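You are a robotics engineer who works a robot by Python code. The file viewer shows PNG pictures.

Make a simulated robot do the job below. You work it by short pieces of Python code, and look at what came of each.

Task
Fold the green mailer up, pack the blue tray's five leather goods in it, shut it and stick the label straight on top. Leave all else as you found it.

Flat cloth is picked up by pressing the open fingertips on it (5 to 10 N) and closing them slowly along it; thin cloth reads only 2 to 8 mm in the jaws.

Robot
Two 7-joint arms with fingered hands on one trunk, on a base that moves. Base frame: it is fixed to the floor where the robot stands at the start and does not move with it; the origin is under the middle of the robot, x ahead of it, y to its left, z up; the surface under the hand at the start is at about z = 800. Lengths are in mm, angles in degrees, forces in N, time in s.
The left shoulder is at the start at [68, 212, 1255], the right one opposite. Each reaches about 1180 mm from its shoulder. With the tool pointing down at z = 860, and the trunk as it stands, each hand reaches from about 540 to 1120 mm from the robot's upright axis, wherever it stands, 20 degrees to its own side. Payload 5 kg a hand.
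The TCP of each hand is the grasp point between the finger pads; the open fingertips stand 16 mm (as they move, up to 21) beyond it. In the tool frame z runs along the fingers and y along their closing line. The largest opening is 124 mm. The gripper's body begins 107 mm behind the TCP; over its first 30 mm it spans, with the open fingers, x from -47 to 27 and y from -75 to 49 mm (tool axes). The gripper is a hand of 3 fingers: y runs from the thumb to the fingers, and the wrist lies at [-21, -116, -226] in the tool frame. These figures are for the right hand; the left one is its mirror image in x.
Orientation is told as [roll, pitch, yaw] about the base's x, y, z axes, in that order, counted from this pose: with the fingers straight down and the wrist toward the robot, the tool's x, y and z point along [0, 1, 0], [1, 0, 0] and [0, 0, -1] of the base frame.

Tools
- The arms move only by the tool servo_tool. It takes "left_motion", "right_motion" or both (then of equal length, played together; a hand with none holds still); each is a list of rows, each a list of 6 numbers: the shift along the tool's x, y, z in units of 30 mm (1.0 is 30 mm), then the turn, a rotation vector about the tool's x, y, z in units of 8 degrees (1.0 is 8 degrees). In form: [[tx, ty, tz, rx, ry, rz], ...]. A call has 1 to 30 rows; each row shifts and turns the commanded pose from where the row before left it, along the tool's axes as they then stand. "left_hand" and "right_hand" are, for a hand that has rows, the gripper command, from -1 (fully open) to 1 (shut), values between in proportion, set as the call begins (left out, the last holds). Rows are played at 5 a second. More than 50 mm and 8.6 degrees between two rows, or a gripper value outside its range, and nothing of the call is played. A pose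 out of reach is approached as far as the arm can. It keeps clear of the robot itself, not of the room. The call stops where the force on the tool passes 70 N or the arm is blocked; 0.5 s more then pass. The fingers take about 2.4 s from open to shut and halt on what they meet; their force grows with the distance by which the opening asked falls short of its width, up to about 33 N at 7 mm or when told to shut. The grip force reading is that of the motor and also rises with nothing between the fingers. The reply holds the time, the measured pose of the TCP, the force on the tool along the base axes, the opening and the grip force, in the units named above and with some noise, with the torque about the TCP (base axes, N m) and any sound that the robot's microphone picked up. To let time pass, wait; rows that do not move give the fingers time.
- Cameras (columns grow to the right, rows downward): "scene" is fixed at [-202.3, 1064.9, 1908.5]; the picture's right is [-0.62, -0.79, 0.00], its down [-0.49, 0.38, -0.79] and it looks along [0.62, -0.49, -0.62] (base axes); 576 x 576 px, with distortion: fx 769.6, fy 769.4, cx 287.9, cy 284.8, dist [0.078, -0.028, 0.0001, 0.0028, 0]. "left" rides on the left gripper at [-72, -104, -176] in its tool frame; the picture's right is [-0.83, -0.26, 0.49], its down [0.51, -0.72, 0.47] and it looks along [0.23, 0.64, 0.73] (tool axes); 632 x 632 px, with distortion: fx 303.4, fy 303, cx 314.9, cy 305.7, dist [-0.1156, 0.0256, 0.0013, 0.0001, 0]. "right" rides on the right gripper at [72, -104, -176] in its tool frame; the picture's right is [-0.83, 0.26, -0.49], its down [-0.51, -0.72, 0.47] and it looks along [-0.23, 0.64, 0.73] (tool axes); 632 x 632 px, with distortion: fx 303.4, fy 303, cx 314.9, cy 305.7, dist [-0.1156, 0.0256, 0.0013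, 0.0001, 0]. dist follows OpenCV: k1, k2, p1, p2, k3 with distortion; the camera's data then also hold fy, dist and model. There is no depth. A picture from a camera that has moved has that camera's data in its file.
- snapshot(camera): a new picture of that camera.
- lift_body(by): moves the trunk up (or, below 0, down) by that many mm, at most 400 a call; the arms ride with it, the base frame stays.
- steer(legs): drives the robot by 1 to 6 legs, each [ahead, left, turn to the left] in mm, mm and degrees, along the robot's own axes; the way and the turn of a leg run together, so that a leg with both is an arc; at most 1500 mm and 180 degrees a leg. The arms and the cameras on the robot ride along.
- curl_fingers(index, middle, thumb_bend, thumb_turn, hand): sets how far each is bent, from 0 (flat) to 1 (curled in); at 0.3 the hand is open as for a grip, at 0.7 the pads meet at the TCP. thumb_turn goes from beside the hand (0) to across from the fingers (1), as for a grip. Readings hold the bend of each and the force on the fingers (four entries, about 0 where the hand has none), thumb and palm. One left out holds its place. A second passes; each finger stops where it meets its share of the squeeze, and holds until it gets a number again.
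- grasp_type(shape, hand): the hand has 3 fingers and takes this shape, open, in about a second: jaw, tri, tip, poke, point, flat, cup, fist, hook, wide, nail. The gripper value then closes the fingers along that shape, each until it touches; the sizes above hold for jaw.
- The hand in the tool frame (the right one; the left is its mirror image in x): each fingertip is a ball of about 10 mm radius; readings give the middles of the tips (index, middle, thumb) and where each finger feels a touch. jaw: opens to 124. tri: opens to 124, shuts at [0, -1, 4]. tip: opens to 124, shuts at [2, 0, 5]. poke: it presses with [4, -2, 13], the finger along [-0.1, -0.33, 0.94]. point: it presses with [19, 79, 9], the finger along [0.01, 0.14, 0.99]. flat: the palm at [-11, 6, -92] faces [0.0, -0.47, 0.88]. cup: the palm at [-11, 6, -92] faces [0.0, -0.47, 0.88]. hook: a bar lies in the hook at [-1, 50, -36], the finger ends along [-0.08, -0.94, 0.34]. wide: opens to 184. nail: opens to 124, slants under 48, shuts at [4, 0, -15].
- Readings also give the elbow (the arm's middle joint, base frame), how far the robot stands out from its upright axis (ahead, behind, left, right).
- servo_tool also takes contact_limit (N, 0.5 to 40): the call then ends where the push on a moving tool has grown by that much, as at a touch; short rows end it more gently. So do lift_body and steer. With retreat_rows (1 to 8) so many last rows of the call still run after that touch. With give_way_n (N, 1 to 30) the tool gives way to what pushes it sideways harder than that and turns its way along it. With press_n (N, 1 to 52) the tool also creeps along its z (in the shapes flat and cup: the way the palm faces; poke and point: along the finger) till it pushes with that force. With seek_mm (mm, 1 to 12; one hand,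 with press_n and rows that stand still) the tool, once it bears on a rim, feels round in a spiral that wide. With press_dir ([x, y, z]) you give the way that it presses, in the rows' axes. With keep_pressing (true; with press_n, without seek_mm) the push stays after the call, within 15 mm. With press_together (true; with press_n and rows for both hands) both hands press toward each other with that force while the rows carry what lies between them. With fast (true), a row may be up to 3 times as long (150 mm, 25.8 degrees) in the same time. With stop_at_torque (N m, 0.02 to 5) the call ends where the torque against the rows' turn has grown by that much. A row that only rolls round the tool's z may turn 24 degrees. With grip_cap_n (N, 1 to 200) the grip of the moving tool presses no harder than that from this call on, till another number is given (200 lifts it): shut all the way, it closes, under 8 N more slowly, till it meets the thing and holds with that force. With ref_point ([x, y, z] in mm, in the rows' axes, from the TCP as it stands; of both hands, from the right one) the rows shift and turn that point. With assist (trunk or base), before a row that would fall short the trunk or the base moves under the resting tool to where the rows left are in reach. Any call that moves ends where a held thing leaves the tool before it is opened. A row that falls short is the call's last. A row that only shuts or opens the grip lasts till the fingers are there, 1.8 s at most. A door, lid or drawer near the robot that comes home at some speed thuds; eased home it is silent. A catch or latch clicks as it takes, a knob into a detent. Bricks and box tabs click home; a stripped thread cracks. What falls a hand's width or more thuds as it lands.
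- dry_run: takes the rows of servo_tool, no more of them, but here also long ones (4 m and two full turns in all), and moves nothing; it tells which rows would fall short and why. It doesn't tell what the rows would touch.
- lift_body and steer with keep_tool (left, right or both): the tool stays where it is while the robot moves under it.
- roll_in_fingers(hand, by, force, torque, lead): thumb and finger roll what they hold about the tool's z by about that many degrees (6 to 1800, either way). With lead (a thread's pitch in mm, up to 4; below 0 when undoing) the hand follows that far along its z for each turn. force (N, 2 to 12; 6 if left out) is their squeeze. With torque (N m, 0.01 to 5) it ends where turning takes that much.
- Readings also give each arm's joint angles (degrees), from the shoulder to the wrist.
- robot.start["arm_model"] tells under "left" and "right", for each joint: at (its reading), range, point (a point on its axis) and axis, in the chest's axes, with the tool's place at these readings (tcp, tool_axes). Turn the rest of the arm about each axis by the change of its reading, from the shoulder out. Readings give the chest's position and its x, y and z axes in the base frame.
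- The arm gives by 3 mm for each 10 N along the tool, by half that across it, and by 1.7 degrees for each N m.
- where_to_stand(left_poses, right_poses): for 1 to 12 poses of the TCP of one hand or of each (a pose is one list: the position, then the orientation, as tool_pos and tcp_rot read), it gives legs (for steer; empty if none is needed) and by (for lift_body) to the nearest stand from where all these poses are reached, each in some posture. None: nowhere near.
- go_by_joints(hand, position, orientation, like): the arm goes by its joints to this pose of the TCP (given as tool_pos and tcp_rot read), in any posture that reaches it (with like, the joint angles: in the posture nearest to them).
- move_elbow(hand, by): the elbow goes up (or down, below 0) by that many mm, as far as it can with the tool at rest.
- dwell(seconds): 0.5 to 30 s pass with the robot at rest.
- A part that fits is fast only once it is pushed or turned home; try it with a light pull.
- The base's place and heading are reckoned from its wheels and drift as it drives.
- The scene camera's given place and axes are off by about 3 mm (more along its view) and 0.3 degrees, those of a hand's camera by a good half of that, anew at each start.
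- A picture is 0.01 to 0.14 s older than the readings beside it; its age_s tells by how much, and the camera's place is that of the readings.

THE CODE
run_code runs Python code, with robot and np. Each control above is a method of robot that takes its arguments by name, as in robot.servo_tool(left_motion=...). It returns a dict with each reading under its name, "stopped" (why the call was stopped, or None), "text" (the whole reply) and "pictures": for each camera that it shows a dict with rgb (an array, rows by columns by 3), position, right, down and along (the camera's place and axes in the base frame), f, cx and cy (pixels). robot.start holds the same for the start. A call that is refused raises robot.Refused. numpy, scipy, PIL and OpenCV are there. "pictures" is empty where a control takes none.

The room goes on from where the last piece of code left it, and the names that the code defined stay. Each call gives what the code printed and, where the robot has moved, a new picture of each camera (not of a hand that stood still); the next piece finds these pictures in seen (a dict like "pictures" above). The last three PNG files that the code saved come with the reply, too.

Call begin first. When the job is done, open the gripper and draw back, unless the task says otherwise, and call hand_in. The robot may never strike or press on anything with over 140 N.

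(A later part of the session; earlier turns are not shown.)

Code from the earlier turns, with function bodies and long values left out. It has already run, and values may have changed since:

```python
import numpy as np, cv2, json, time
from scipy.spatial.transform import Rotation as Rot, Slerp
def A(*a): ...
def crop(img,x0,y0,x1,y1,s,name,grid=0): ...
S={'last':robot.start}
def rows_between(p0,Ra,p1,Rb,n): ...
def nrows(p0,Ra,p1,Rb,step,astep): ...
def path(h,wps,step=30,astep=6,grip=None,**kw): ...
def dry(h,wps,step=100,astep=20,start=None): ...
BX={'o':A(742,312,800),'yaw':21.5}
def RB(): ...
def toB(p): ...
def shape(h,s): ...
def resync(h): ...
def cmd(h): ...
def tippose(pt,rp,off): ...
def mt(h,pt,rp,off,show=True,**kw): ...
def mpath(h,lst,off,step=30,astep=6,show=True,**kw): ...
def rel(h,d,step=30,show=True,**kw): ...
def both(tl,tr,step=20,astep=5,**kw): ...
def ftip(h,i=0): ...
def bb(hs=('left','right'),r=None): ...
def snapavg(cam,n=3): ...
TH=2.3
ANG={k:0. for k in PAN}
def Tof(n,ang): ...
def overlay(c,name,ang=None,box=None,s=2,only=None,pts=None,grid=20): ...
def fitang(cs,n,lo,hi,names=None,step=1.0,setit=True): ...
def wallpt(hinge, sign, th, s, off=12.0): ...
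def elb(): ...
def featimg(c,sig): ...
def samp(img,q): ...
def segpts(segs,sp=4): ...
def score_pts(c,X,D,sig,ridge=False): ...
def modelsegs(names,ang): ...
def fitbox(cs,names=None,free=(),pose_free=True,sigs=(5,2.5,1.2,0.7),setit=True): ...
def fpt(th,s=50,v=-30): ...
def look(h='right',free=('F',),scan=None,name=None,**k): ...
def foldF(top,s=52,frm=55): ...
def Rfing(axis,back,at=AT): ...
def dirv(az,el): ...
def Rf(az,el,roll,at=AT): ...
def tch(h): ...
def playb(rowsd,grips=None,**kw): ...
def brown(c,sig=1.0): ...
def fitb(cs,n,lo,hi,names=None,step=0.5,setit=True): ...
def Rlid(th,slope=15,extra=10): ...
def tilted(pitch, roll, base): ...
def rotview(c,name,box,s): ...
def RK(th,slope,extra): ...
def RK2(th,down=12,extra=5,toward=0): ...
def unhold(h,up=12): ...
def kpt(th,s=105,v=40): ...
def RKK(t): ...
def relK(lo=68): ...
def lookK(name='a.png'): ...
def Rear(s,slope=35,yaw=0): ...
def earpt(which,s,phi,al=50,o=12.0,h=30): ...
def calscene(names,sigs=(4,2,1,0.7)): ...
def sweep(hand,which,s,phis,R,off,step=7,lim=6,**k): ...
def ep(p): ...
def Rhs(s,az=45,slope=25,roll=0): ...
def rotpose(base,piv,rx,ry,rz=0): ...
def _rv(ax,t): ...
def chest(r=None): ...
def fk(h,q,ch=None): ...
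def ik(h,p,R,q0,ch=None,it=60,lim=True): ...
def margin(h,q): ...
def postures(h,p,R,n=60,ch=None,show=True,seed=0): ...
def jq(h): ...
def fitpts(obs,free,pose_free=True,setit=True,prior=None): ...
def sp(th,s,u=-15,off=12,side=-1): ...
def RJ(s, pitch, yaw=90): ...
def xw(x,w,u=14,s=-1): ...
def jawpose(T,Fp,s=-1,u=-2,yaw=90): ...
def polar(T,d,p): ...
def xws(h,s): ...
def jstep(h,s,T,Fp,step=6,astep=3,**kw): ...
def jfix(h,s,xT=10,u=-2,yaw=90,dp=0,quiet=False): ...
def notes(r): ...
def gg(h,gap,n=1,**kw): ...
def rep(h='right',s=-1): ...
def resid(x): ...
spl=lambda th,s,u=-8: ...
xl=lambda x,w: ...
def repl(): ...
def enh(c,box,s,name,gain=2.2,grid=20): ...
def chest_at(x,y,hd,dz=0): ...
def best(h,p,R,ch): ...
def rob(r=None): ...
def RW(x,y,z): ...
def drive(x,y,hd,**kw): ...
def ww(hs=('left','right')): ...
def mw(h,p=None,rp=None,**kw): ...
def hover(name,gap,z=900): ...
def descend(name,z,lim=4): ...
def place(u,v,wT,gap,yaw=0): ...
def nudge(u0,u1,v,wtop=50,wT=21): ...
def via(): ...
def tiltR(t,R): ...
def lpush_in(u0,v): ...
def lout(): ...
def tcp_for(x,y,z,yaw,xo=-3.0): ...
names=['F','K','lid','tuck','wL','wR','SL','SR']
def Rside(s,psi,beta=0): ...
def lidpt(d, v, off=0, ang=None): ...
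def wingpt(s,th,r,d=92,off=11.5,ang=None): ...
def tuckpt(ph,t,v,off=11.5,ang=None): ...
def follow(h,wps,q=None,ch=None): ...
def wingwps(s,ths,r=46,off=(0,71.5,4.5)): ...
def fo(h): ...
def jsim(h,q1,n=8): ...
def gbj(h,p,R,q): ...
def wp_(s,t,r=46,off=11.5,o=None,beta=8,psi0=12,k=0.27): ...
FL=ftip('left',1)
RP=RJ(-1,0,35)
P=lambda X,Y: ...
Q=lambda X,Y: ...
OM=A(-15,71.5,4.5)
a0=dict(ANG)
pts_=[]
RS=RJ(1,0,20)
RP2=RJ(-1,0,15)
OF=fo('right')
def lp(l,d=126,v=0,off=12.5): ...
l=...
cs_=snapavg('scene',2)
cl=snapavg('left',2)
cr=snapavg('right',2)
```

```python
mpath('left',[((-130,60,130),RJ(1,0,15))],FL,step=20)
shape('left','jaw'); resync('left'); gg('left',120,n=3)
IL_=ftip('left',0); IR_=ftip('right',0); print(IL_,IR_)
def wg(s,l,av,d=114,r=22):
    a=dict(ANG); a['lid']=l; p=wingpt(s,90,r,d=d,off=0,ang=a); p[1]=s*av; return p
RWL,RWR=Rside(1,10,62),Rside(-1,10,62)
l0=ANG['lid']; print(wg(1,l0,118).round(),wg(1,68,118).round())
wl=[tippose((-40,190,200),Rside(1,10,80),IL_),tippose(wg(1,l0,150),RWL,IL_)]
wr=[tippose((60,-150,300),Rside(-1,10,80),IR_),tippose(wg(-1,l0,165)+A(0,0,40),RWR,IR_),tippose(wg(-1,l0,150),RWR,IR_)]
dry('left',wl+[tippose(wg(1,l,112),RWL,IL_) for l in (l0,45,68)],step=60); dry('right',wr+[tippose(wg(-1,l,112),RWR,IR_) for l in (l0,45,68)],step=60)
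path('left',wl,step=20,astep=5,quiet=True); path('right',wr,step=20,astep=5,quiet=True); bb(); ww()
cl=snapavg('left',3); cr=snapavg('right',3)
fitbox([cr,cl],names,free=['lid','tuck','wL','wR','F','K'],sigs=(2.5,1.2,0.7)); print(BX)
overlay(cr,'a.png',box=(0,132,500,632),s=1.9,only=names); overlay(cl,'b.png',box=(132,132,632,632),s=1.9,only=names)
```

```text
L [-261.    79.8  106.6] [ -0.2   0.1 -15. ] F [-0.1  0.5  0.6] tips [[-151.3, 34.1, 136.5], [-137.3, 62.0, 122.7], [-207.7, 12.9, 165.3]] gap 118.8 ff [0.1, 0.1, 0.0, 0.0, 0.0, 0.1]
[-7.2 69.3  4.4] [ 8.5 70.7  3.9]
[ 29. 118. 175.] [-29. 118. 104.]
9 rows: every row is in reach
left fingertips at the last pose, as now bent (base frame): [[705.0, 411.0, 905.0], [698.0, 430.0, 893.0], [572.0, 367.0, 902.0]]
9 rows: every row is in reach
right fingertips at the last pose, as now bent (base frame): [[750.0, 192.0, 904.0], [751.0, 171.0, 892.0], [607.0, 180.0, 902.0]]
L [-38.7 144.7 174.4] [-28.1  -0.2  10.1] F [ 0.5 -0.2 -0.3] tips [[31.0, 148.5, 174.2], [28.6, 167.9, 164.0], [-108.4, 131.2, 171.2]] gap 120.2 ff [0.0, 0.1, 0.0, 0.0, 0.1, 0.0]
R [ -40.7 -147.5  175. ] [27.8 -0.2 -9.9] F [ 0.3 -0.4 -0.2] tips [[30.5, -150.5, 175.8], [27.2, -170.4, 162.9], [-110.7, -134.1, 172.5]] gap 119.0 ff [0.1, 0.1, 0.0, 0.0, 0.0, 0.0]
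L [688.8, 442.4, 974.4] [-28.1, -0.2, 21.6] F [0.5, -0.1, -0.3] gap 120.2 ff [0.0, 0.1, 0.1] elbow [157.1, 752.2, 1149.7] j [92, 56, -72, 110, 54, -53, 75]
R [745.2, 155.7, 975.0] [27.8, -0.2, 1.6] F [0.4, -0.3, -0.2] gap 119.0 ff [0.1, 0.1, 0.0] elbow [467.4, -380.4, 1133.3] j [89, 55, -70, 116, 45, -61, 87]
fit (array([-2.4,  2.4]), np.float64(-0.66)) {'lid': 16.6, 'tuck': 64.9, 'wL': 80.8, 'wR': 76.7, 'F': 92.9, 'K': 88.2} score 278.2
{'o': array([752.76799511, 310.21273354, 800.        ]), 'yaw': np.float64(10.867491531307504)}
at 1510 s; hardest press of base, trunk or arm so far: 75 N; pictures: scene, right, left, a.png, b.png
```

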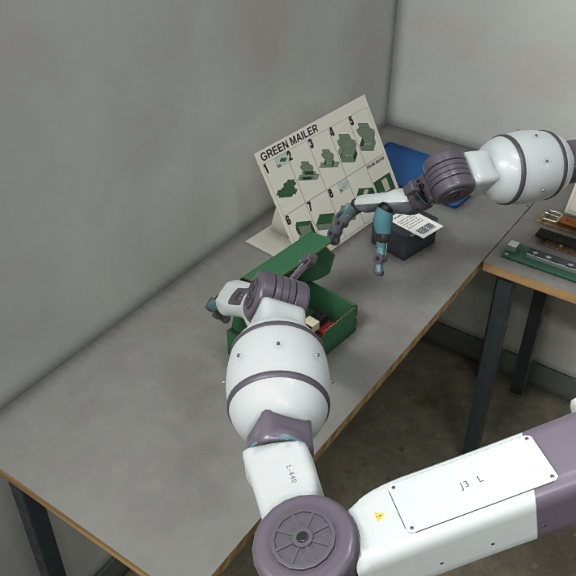

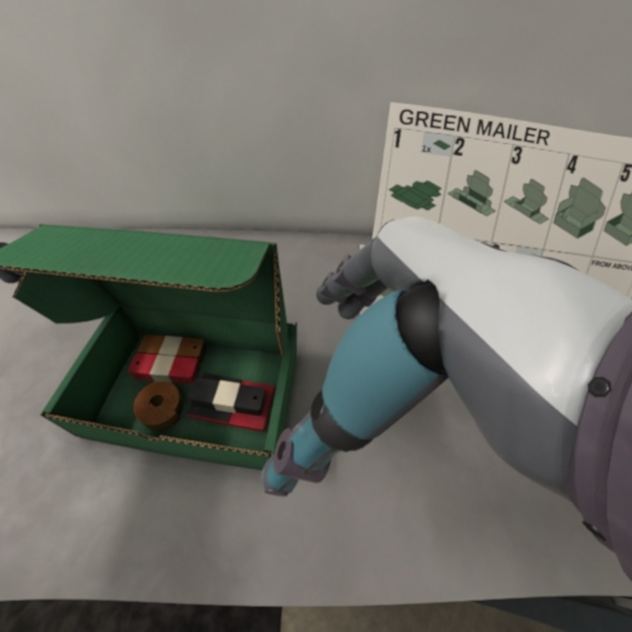

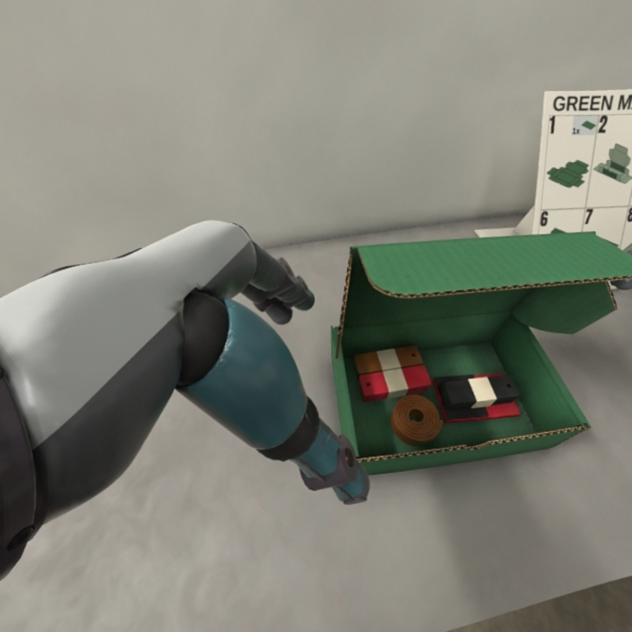

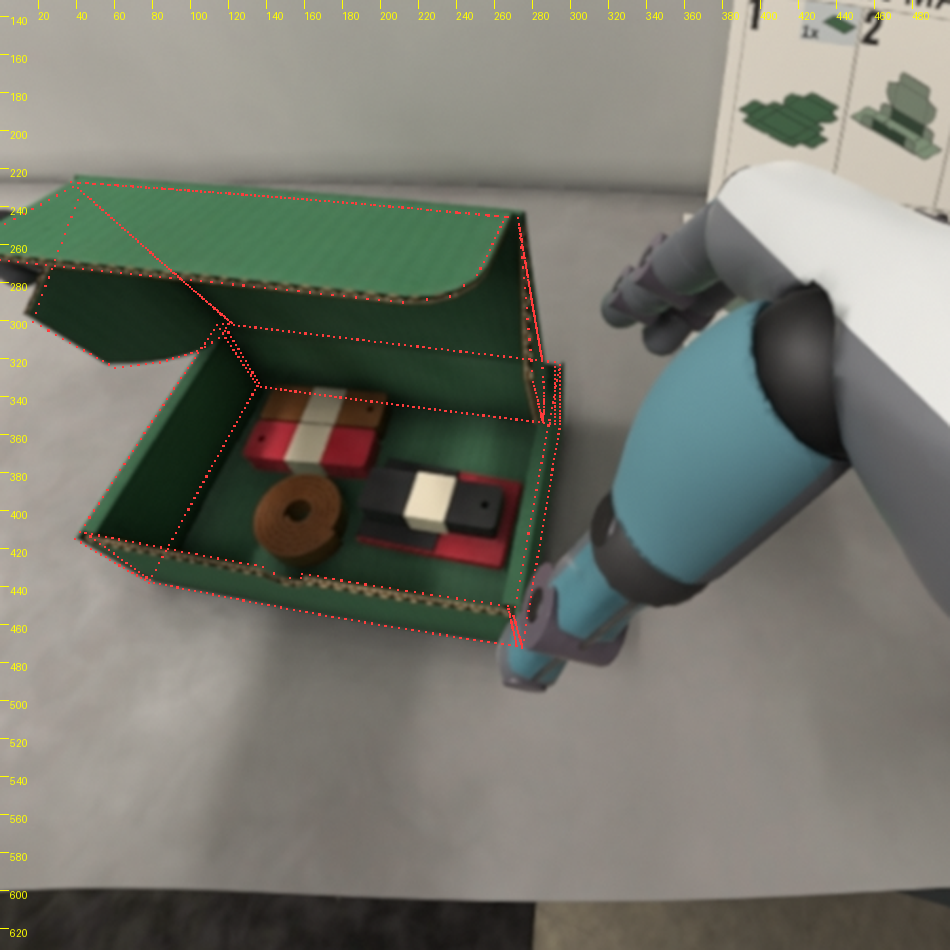

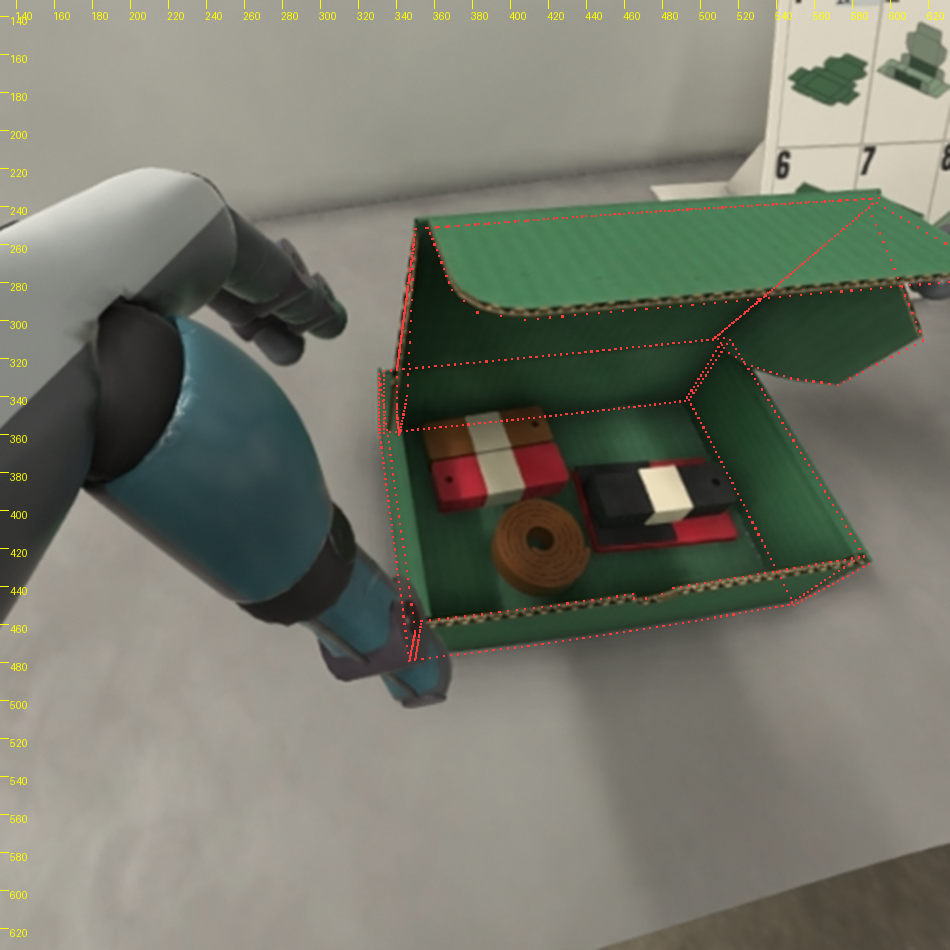

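```python
ANG['K']=87.5; ANG['lid']=17.3; l0=ANG['lid']
def wb(l,av,step=4,dv=0): 
    return both(tippose(wg(1,l,av+dv),RWL,IL_),tippose(wg(-1,l,av-dv),RWR,IR_),step=step,astep=3)
wb(l0,130,step=8); wb(l0,112,step=3)
cl=snapavg('left',2); cr=snapavg('right',2)
ANG.update(wL=95,wR=95)
print(fitb(cl,'wL',75,115),fitb(cr,'wR',75,115))
overlay(cr,'a.png',box=(0,132,500,632),s=1.9,only=names); overlay(cl,'b.png',box=(132,132,632,632),s=1.9,only=names)
```

```text
L [-40.5 126.6 177.3] [-28.1  -0.1  10.2] F [0.5 0.9 0.1] tips [[29.2, 130.6, 176.9], [26.7, 150.0, 166.7], [-110.2, 112.9, 174.3]] gap 120.2 ff [0.0, 0.1, 0.1, 0.0, 0.0, 0.0]
R [ -41.6 -127.3  176. ] [28.1  0.1 -9.9] F [-0.1  0.5  0.8] tips [[29.6, -130.2, 176.4], [26.3, -150.1, 163.5], [-111.6, -114.0, 173.9]] gap 119.0 ff [0.1, 0.0, 0.1, 0.0, 0.0, 0.0]
L [-41.2 108.6 176.7] [-28.   -0.1  10.1] F [-1.2  2.1  0.5] tips [[28.5, 112.5, 176.3], [26.0, 131.9, 166.2], [-110.9, 95.0, 173.7]] gap 119.9 ff [2.3, 0.0, 0.0, 0.1, 0.0, 0.0]
R [ -42.  -111.7  176.4] [ 28.1   0.1 -10.1] F [ 0.4 -2.6 -1.1] tips [[27.6, -115.3, 176.8], [25.8, -134.8, 163.9], [-111.9, -98.2, 174.3]] gap 118.0 ff [2.0, 0.0, 0.1, 0.0, 0.0, 0.0]
('wL', 102.0, 1.54, -0.17) ('wR', 98.0, 3.13, -0.02)
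at 1512 s; hardest press of base, trunk or arm so far: 75 N; pictures: scene, right, left, a.png, b.png
```

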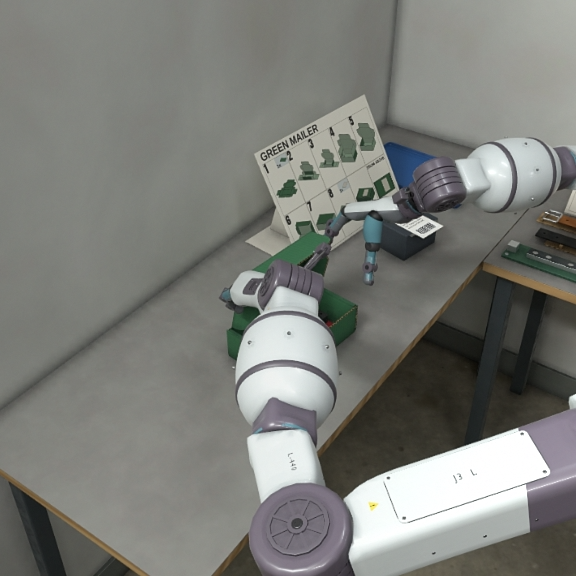

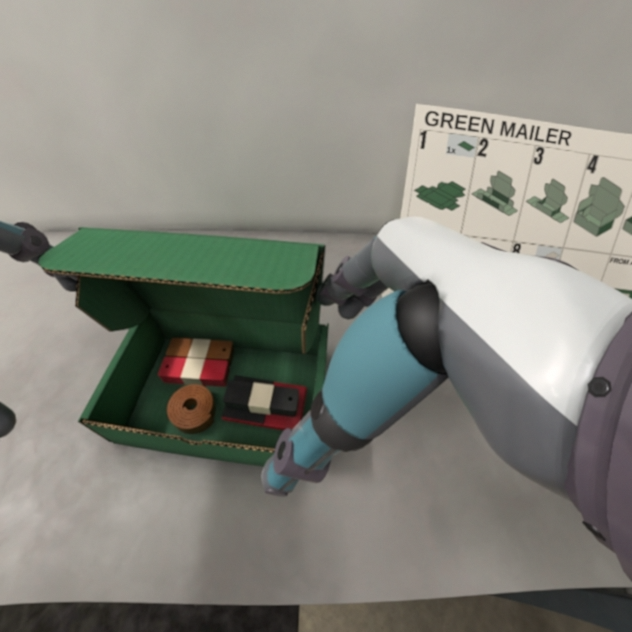

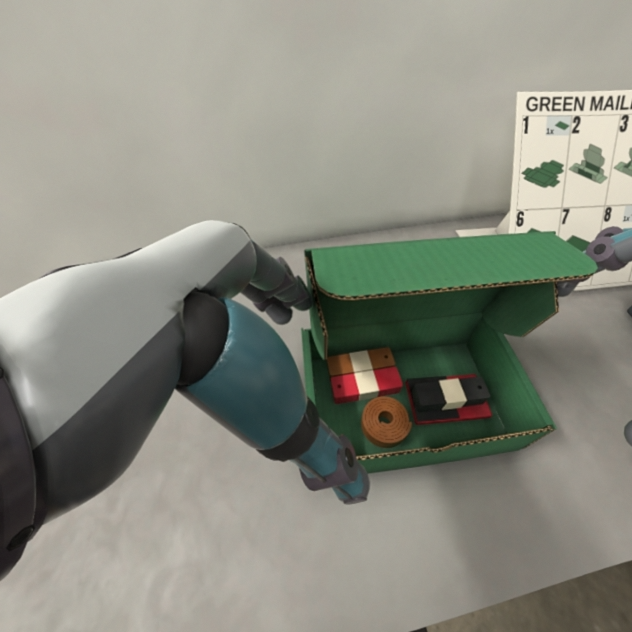

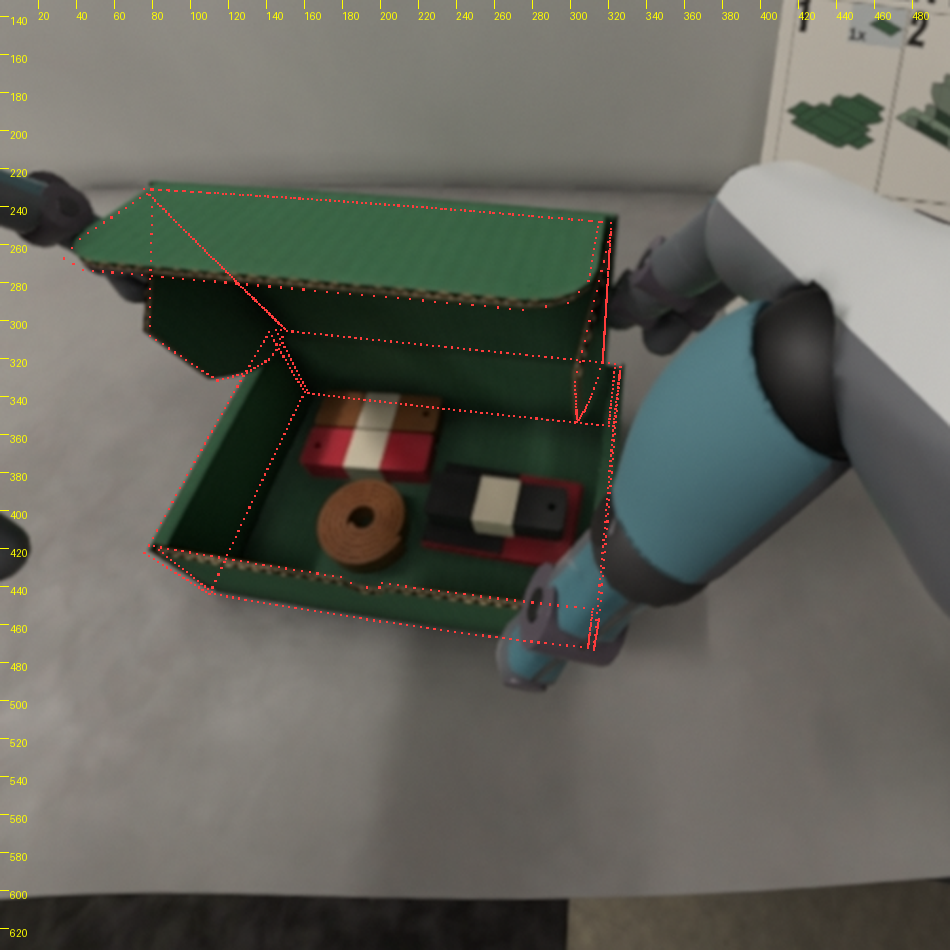

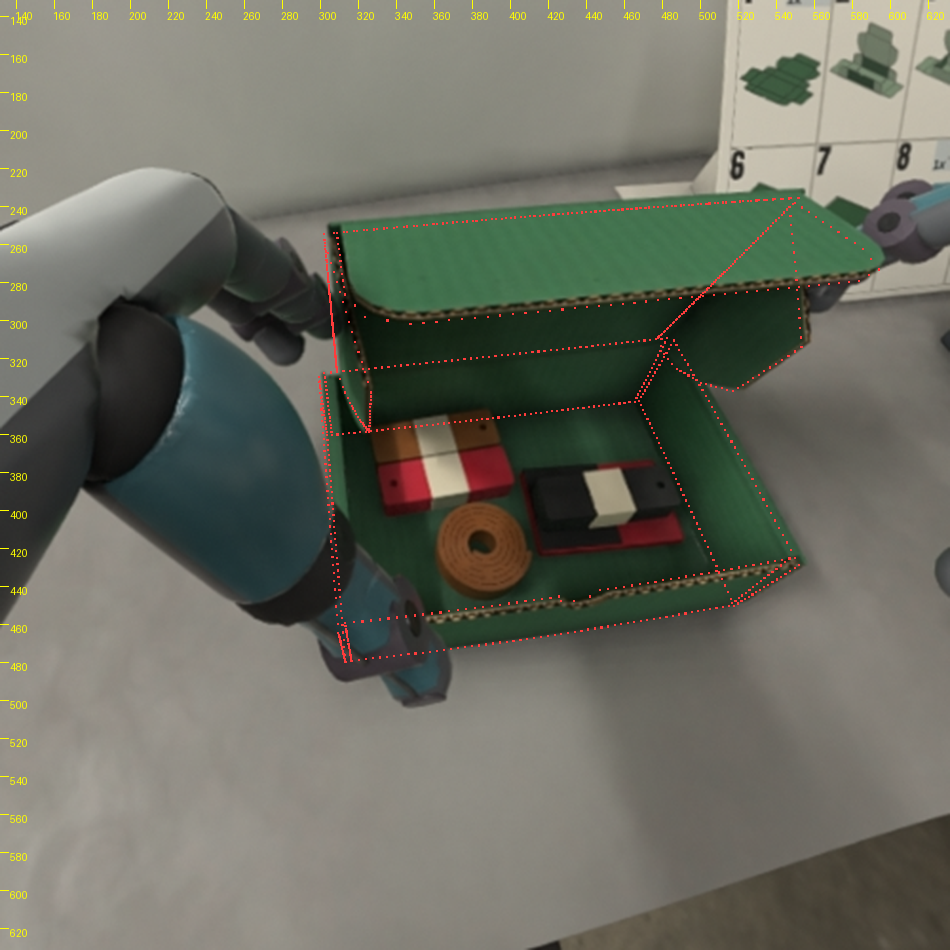

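```python
for l in (26,34,42):
    r=wb(l,111,step=3)
    if r['stopped'] or max(np.linalg.norm(r[h+'_ft_force']) for h in ('left','right'))>7: break
cl=snapavg('left',2); cr=snapavg('right',2)
print(fitang([cl,cr],'lid',15,50,names=['lid','tuck']))
fitbox([cr,cl],['F','lid','tuck','SL','SR'],free=['lid','tuck'],sigs=(5,2.5,1.2,0.7)); print(BX)
print(fitb(cl,'wL',75,115),fitb(cr,'wR',75,115))
overlay(cr,'a.png',box=(0,132,500,632),s=1.9,only=names); overlay(cl,'b.png',box=(132,132,632,632),s=1.9,only=names)
```

```text
L [-56.  107.2 168.6] [-28.   -0.2  10.1] F [-0.3  2.1  0.3] tips [[2.6, 107.8, 166.4], [11.3, 130.5, 158.2], [-125.7, 93.6, 165.4]] gap 117.1 ff [1.8, 0.0, 0.0, 0.1, 0.0, 0.1]
R [ -57.9 -108.2  167.7] [ 28.1   0.  -10.1] F [-0.8 -2.2  1. ] tips [[14.1, -111.3, 168.5], [9.9, -131.3, 155.3], [-127.8, -94.7, 165.4]] gap 118.1 ff [1.9, 0.0, 0.0, 0.0, 0.0, 0.1]
L [-69.2 105.9 157.4] [-28.1  -0.2  10. ] F [0.6 0.8 0.4] tips [[-9.4, 104.9, 155.8], [-1.9, 129.1, 147.0], [-138.9, 92.5, 154.2]] gap 116.0 ff [0.7, 0.1, 0.0, 0.1, 0.0, 0.0]
R [ -69.4 -108.7  156.8] [28.1  0.2 -9.9] F [-0.5 -0.7  0.1] tips [[2.4, -112.5, 156.6], [-1.6, -131.5, 144.2], [-139.4, -95.4, 154.8]] gap 122.8 ff [0.6, 0.1, 0.0, 0.0, 0.0, 0.0]
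L [-79.9 106.4 146.7] [-28.2  -0.2   9.9] F [-0.2  0.2 -0.2] tips [[-9.4, 108.8, 146.1], [-12.6, 129.4, 136.3], [-149.7, 93.0, 143.5]] gap 117.5 ff [0.0, 0.0, 0.0, 0.0, 0.0, 0.0]
R [ -81.3 -108.1  146.1] [28.1  0.2 -9.9] F [-0.4 -0.5 -0.1] tips [[-8.3, -112.3, 147.1], [-13.5, -130.9, 133.5], [-151.3, -94.8, 144.1]] gap 123.4 ff [0.6, 0.1, 0.0, 0.1, 0.2, 0.0]
(16.0, 158.4, 65.1)
fit (array([-0.3, -4.9]), np.float64(0.56)) {'lid': 16.5, 'tuck': 67.3} score 171.5
{'o': array([753.36857319, 305.31921268, 800.        ]), 'yaw': np.float64(11.430880584366648)}
('wL', 75.0, 0.31, -0.07) ('wR', 99.0, 2.59, -0.06)
at 1517 s; hardest press of base, trunk or arm so far: 75 N; pictures: scene, right, left, a.png, b.png
```

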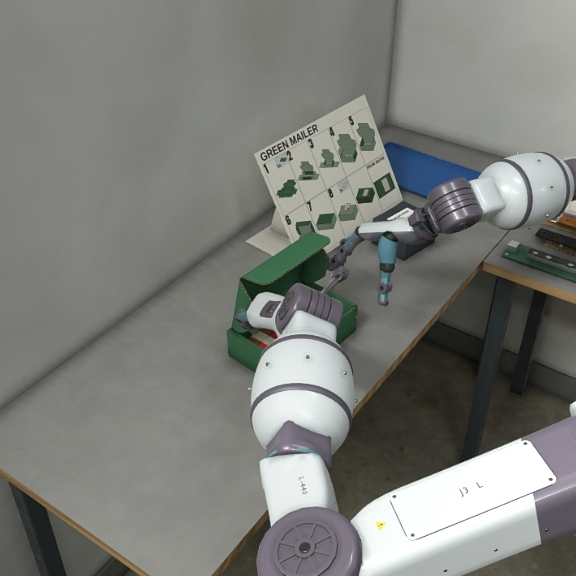

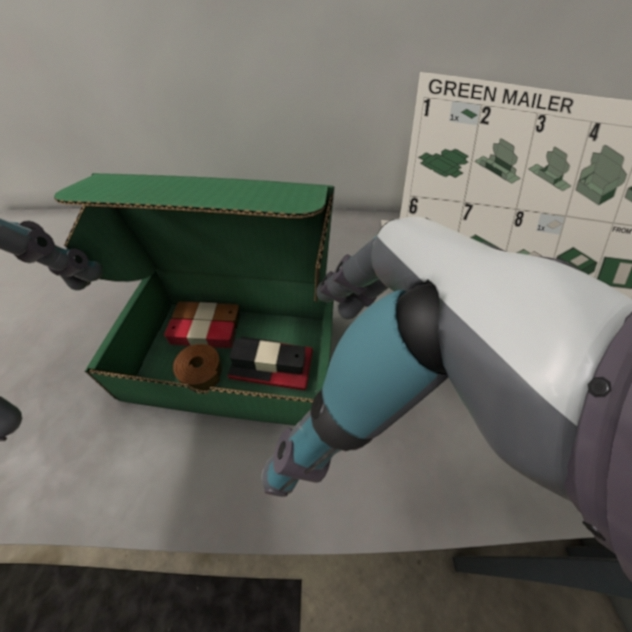

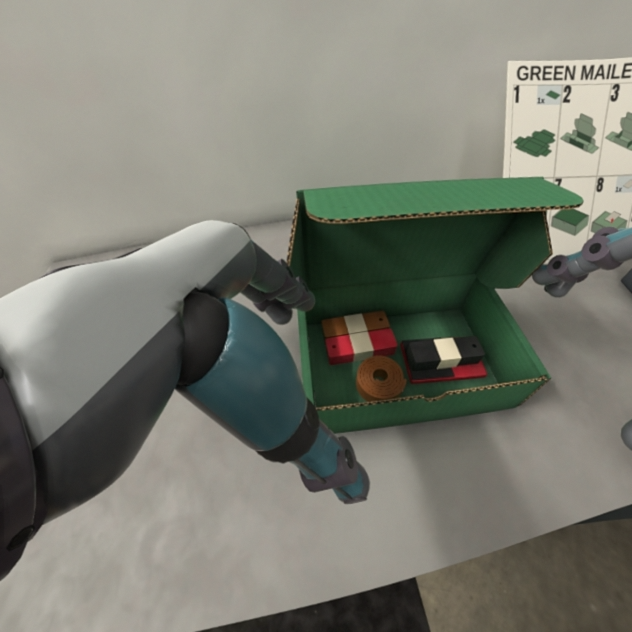

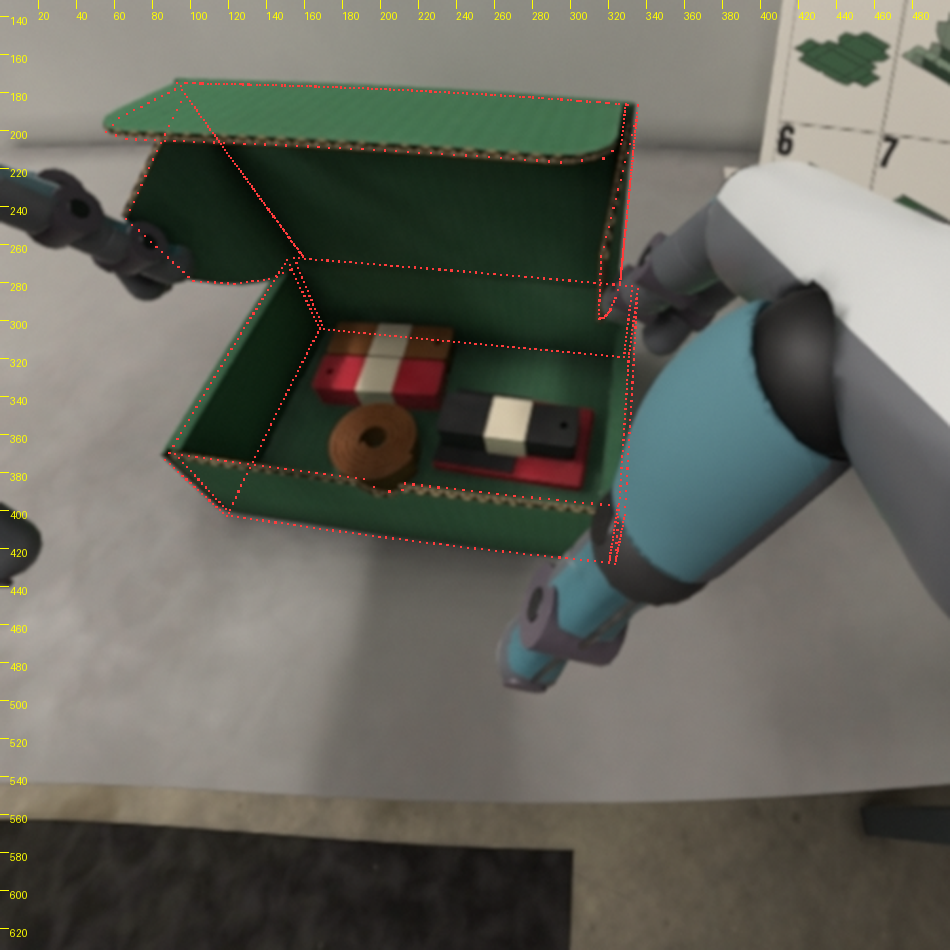

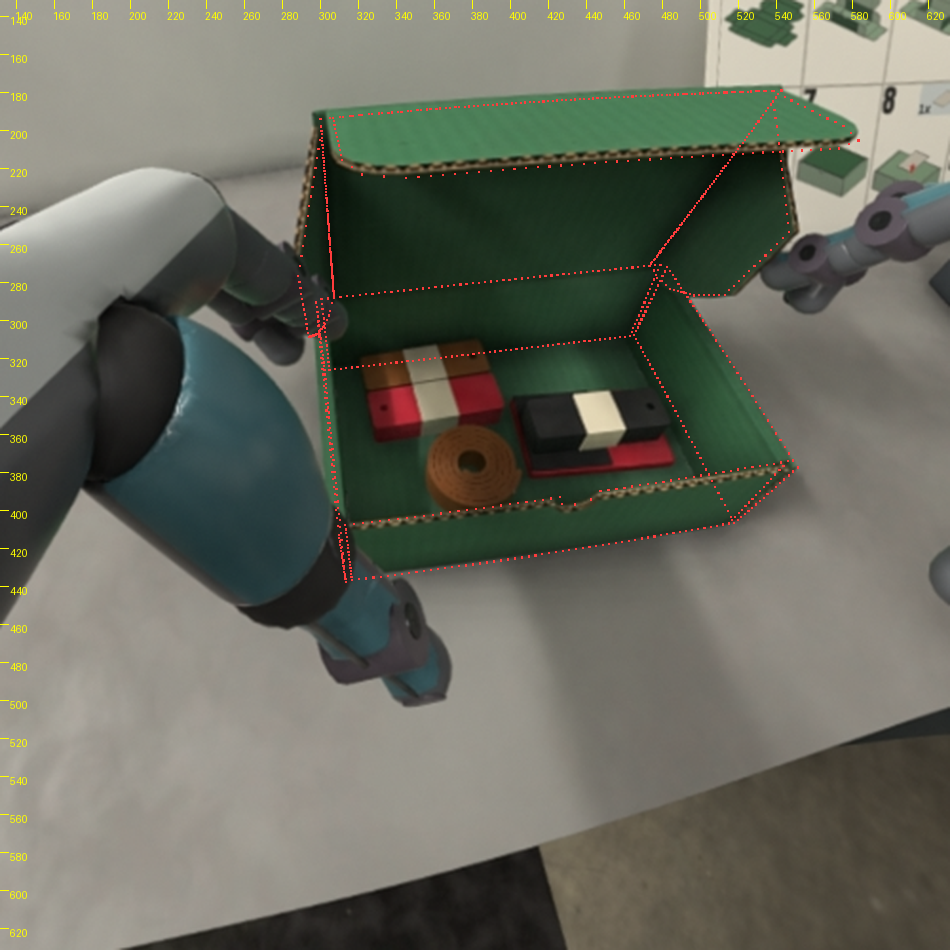

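```python
resync('left'); resync('right')
def bpath(wl,wr,step=10,astep=4,show=True,**kw):
    rl=[];rr=[]; cl_,cr_=cmd('left'),cmd('right')
    for a,b in zip(wl,wr):
        n=max(nrows(*cl_,*a,step,astep),nrows(*cr_,*b,step,astep)); rl+=rows_between(*cl_,*a,n); rr+=rows_between(*cr_,*b,n); cl_,cr_=a,b
    r=playb({'left':rl,'right':rr},**kw)
    if show: bb()
    return r
def off_(h,d): p,R=cmd(h); return p+RB()@A(d),R
bpath([off_('left',(-10,4,-2)),off_('left',(-10,60,0))],[off_('right',(0,-12,0)),off_('right',(0,-60,0))],step=8,show=False)
r=playb({'left':[[0]*6]*7,'right':[[0]*6]*7},{'left':1-32/62,'right':1-32/62}); bb()
cl=snapavg('left',3); cr=snapavg('right',3); ANG.update(wL=78,wR=78)
fitbox([cr,cl],names,free=['lid','tuck','wL','wR'],sigs=(2.5,1.2,0.7)); print(BX)
TL_=ftip('left',2); TR_=ftip('right',2)
def stradd(s,l,av,f=36,d=110,psi=-18):
    a=dict(ANG); a['lid']=l; al=l+ANG['K']-90
    p=lidpt(d,s*av,-f,a); R=Rot.from_euler('y',-al,degrees=True).as_matrix()@Rside(s,psi,62)
    return tippose(p,R,TL_ if s>0 else TR_)
for s,h in ((1,'left'),(-1,'right')):
    p,R=stradd(s,ANG['lid'],114.5); T=toB(p+np.array(S['last'][h+'_fingertips'])@R.T)
    Ti=np.linalg.inv(Tof('lid',ANG)); q=(Ti@np.c_[T,np.ones(3)].T).T[:,:3]-A(146.2,0,TH/2); print(h,'d,v,f',q.round(1).tolist())
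    dry(h,[stradd(s,ANG['lid'],165)]+[stradd(s,l,114.5) for l in (ANG['lid'],40,62)],step=60)
```

```text
L [-89.1 172.8 146.8] [-28.2  -0.2   9.4] F [-0.7  0.6  0.5] tips [[-61.7, 167.5, 146.9], [-66.1, 188.7, 135.0], [-115.0, 166.8, 144.1]] gap 31.8 ff [0.0, 0.0, 0.0, 0.1, 0.0, 0.0]
R [ -81.7 -162.4  146.1] [ 28.1   0.2 -10.4] F [ 0.4 -0.3  1. ] tips [[-53.8, -158.2, 145.4], [-58.9, -177.1, 135.1], [-108.1, -155.6, 143.3]] gap 30.7 ff [0.0, 0.1, 0.0, 0.0, 0.0, 0.1]
fit (array([-0.3,  4. ]), np.float64(-0.81)) {'lid': 16.8, 'tuck': 65.8, 'wL': 79.0, 'wR': 76.8} score 303.7
{'o': array([752.29355591, 309.23147817, 800.        ]), 'yaw': np.float64(10.624622827122568)}
left d,v,f [[112.7, 90.6, -11.7], [100.8, 111.5, -17.4], [110.0, 114.5, 36.0]]
8 rows: every row is in reach
left fingertips at the last pose, as now bent (base frame): [[723.0, 396.0, 938.0], [732.0, 420.0, 937.0], [697.0, 417.0, 895.0]]
right d,v,f [[112.3, -90.9, -13.0], [102.0, -110.0, -17.5], [110.0, -114.5, 36.0]]
8 rows: every row is in reach
right fingertips at the last pose, as now bent (base frame): [[758.0, 218.0, 939.0], [773.0, 200.0, 938.0], [740.0, 190.0, 896.0]]
at 1523 s; hardest press of base, trunk or arm so far: 75 N; pictures: scene, right, left
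```

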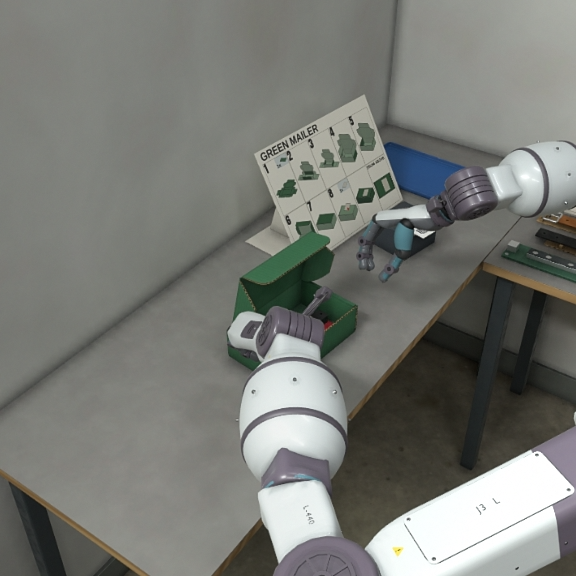

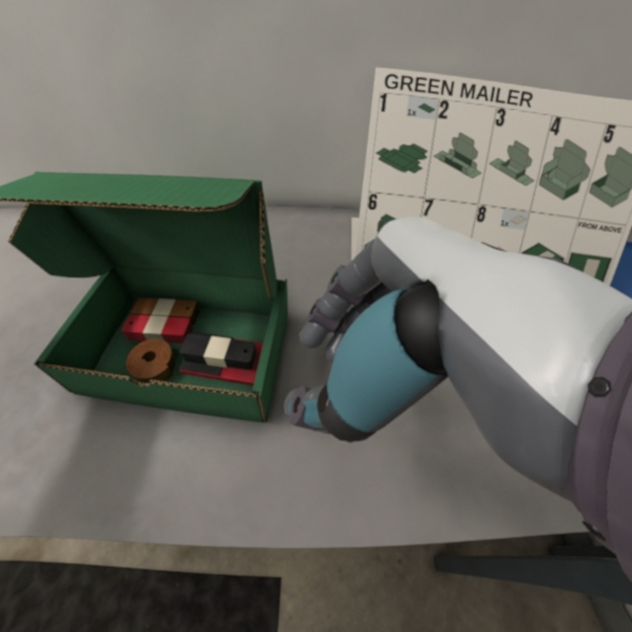

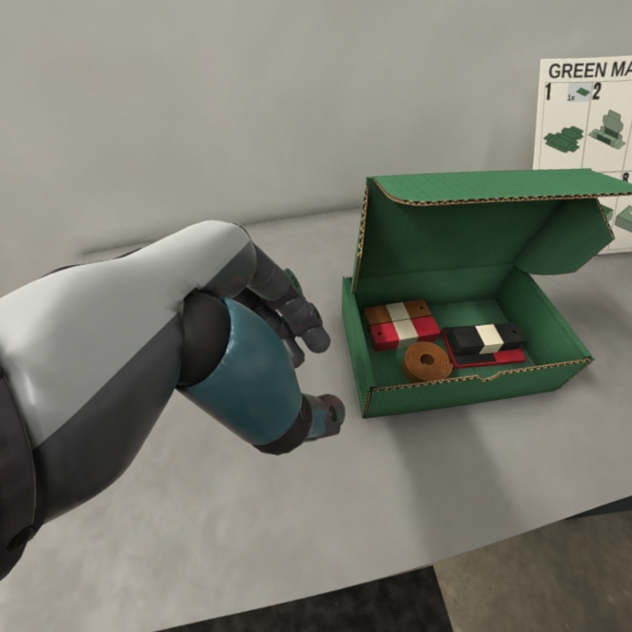

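```python
l0=ANG['lid']
bpath([stradd(1,l0,185,f=30),stradd(1,l0,135,f=30)],[stradd(-1,l0,185,f=30),stradd(-1,l0,135,f=30)],step=14,astep=4)
bpath([stradd(1,l0,114.5,f=32)],[stradd(-1,l0,114.5,f=32)],step=3)
cl=snapavg('left',2); cr=snapavg('right',2); ANG.update(wL=95,wR=95)
print(fitb([cl,cr],'wL',75,115),fitb([cl,cr],'wR',75,115))
overlay(cr,'a.png',box=(0,132,500,632),s=1.9,only=names); overlay(cl,'b.png',box=(132,132,632,632),s=1.9,only=names)
```

```text
L [ 47.3 129.7 179.8] [-23.4 -13.6 -18.5] F [-0.9  0.2  0. ] tips [[68.6, 112.4, 185.2], [77.1, 133.4, 175.2], [23.1, 136.3, 170.9]] gap 31.8 ff [0.1, 0.0, 0.0, 0.0, 0.0, 0.0]
R [  48.2 -129.3  180.1] [ 23.2 -13.7  18.6] F [-0.3  1.2  0.3] tips [[70.2, -112.4, 185.1], [77.1, -131.5, 176.4], [23.3, -136.0, 170.7]] gap 30.7 ff [0.0, 0.1, 0.0, 0.0, 0.0, 0.1]
L [ 44.  108.6 179.5] [-23.4 -13.6 -18.5] F [0.  1.7 0.6] tips [[65.3, 91.4, 184.9], [73.7, 112.3, 174.9], [20.4, 114.8, 169.1]] gap 30.7 ff [0.1, 0.0, 0.1, 0.1, 1.4, 0.0]
R [  46.2 -108.8  179.4] [ 23.2 -13.7  18.7] F [-0.1 -0.8  0.3] tips [[68.2, -91.8, 184.4], [75.2, -111.0, 175.7], [22.4, -116.7, 169.1]] gap 30.6 ff [0.0, 0.0, 0.0, 0.0, 1.2, 0.1]
('wL', 97.0, 2.27, 0.13) ('wR', 90.0, 2.67, -0.16)
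at 1529 s; hardest press of base, trunk or arm so far: 75 N; pictures: scene, right, left, a.png, b.png
```

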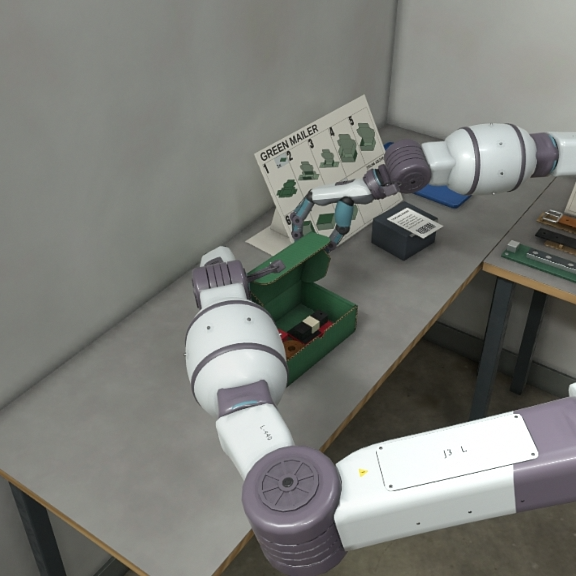

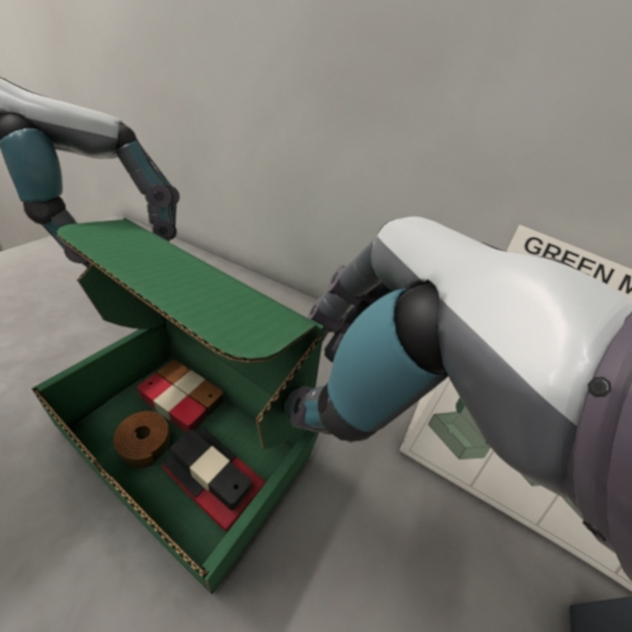

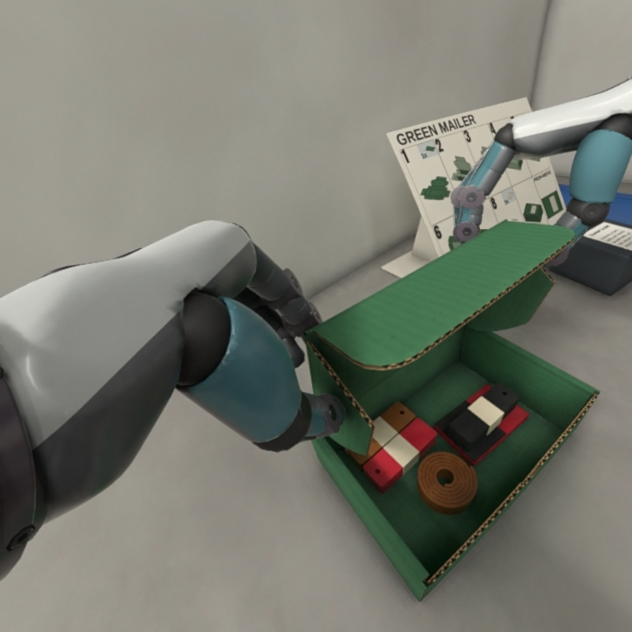

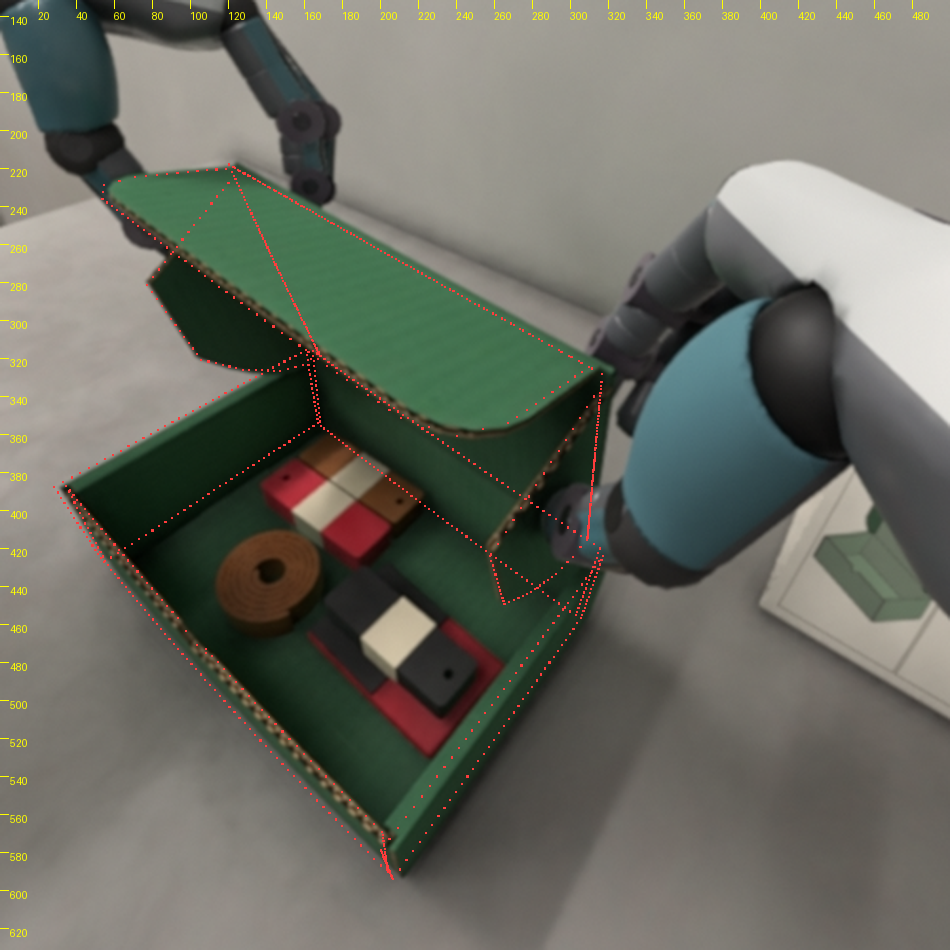

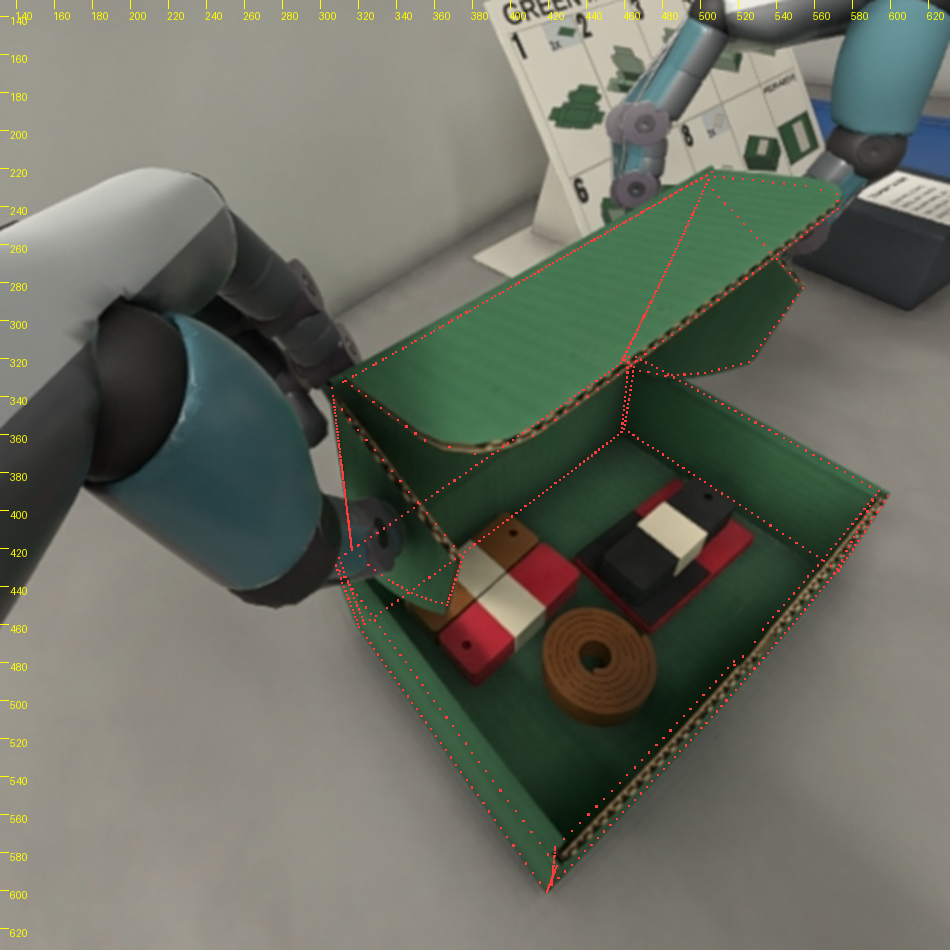

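```python
def sb(l,d=110,av=114,dv=1.2,f=36,step=3):
    return bpath([stradd(1,l,av+dv,f=f,d=d)],[stradd(-1,l,av-dv,f=f,d=d)],step=step,astep=2)
for l,d in ((18,110),(26,108),(34,106),(42,105)):
    print(l); r=sb(l,d)
    if r['stopped'] or max(np.linalg.norm(r[h+'_ft_force']) for h in ('left','right'))>5: break
cl=snapavg('left',2); cr=snapavg('right',2)
print(fitang([cl,cr],'lid',15,50,names=['lid','tuck']))
fitbox([cr,cl],['F','lid','tuck','SL','SR'],free=['lid','tuck'],sigs=(5,2.5,1.2,0.7)); print(BX)
print(fitb([cl,cr],'wL',75,115),fitb([cl,cr],'wR',75,115))
overlay(cr,'a.png',box=(0,132,500,632),s=1.9,only=names); overlay(cl,'b.png',box=(132,132,632,632),s=1.9,only=names)
```

```text
18
L [ 38.9 110.  178. ] [-23.2 -14.1 -18.6] F [-0.7  0.6 -0.2] tips [[60.1, 92.7, 183.6], [68.7, 113.7, 173.7], [14.5, 117.5, 169.3]] gap 33.0 ff [0.0, 0.0, 0.1, 0.0, 0.7, 0.1]
R [  39.7 -107.3  177.7] [ 23.  -14.8  18.8] F [-0.3 -1.5  0.2] tips [[61.6, -90.3, 183.2], [68.7, -109.4, 174.5], [15.8, -114.4, 167.2]] gap 31.2 ff [0.1, 0.1, 0.1, 0.0, 1.3, 0.0]
26
L [ 24.6 110.8 168.8] [-20.2 -22.  -19.6] F [1.  0.7 1.1] tips [[44.7, 93.5, 177.4], [54.7, 114.5, 168.9], [1.8, 118.4, 156.7]] gap 32.9 ff [1.1, 0.1, 0.0, 0.1, 0.7, 0.1]
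R [  25.3 -106.9  168.7] [ 20.  -22.7  19.9] F [ 0.2 -2.  -0.1] tips [[46.1, -89.9, 177.3], [54.5, -109.0, 169.8], [2.0, -113.8, 154.5]] gap 31.1 ff [0.1, 0.0, 0.1, 0.0, 1.0, 0.0]
34
L [ 12.7 109.  159. ] [-17.1 -29.4 -20.9] F [1.2 1.8 0.8] tips [[28.9, 91.9, 168.4], [39.0, 114.0, 161.4], [-5.2, 115.2, 144.3]] gap 28.0 ff [1.3, 0.0, 0.1, 0.1, 1.1, 0.0]
R [  13.9 -106.9  158. ] [ 17.2 -29.8  21. ] F [ 0.5 -0.9  0.4] tips [[32.1, -90.5, 169.0], [42.7, -109.0, 162.9], [-6.8, -113.5, 142.2]] gap 32.5 ff [0.1, 0.1, 0.1, 0.0, 1.2, 0.1]
42
L [  1.5 110.  147.5] [-13.5 -37.2 -22.9] F [0.5 1.9 1.8] tips [[16.6, 92.7, 159.7], [27.6, 114.7, 153.5], [-14.1, 117.3, 128.8]] gap 25.5 ff [1.7, 0.0, 0.0, 0.0, 1.3, 0.0]
R [   2.5 -106.4  148.9] [ 13.3 -37.6  23.2] F [-0.1 -1.1  0.5] tips [[19.3, -89.1, 161.9], [30.3, -108.5, 158.0], [-15.7, -112.6, 129.3]] gap 30.7 ff [0.3, 0.1, 0.0, 0.0, 1.2, 0.0]
(41.0, 141.1, 43.9)
fit (array([-4.6, -0.7]), np.float64(1.4)) {'lid': 37.6, 'tuck': 75.4} score 174.5
{'o': array([747.91943848, 307.6665126 , 800.        ]), 'yaw': np.float64(12.027377931638906)}
('wL', 92.0, 1.46, -0.27) ('wR', 106.5, 0.97, -0.18)
at 1535 s; hardest press of base, trunk or arm so far: 75 N; pictures: scene, right, left, a.png, b.png
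```

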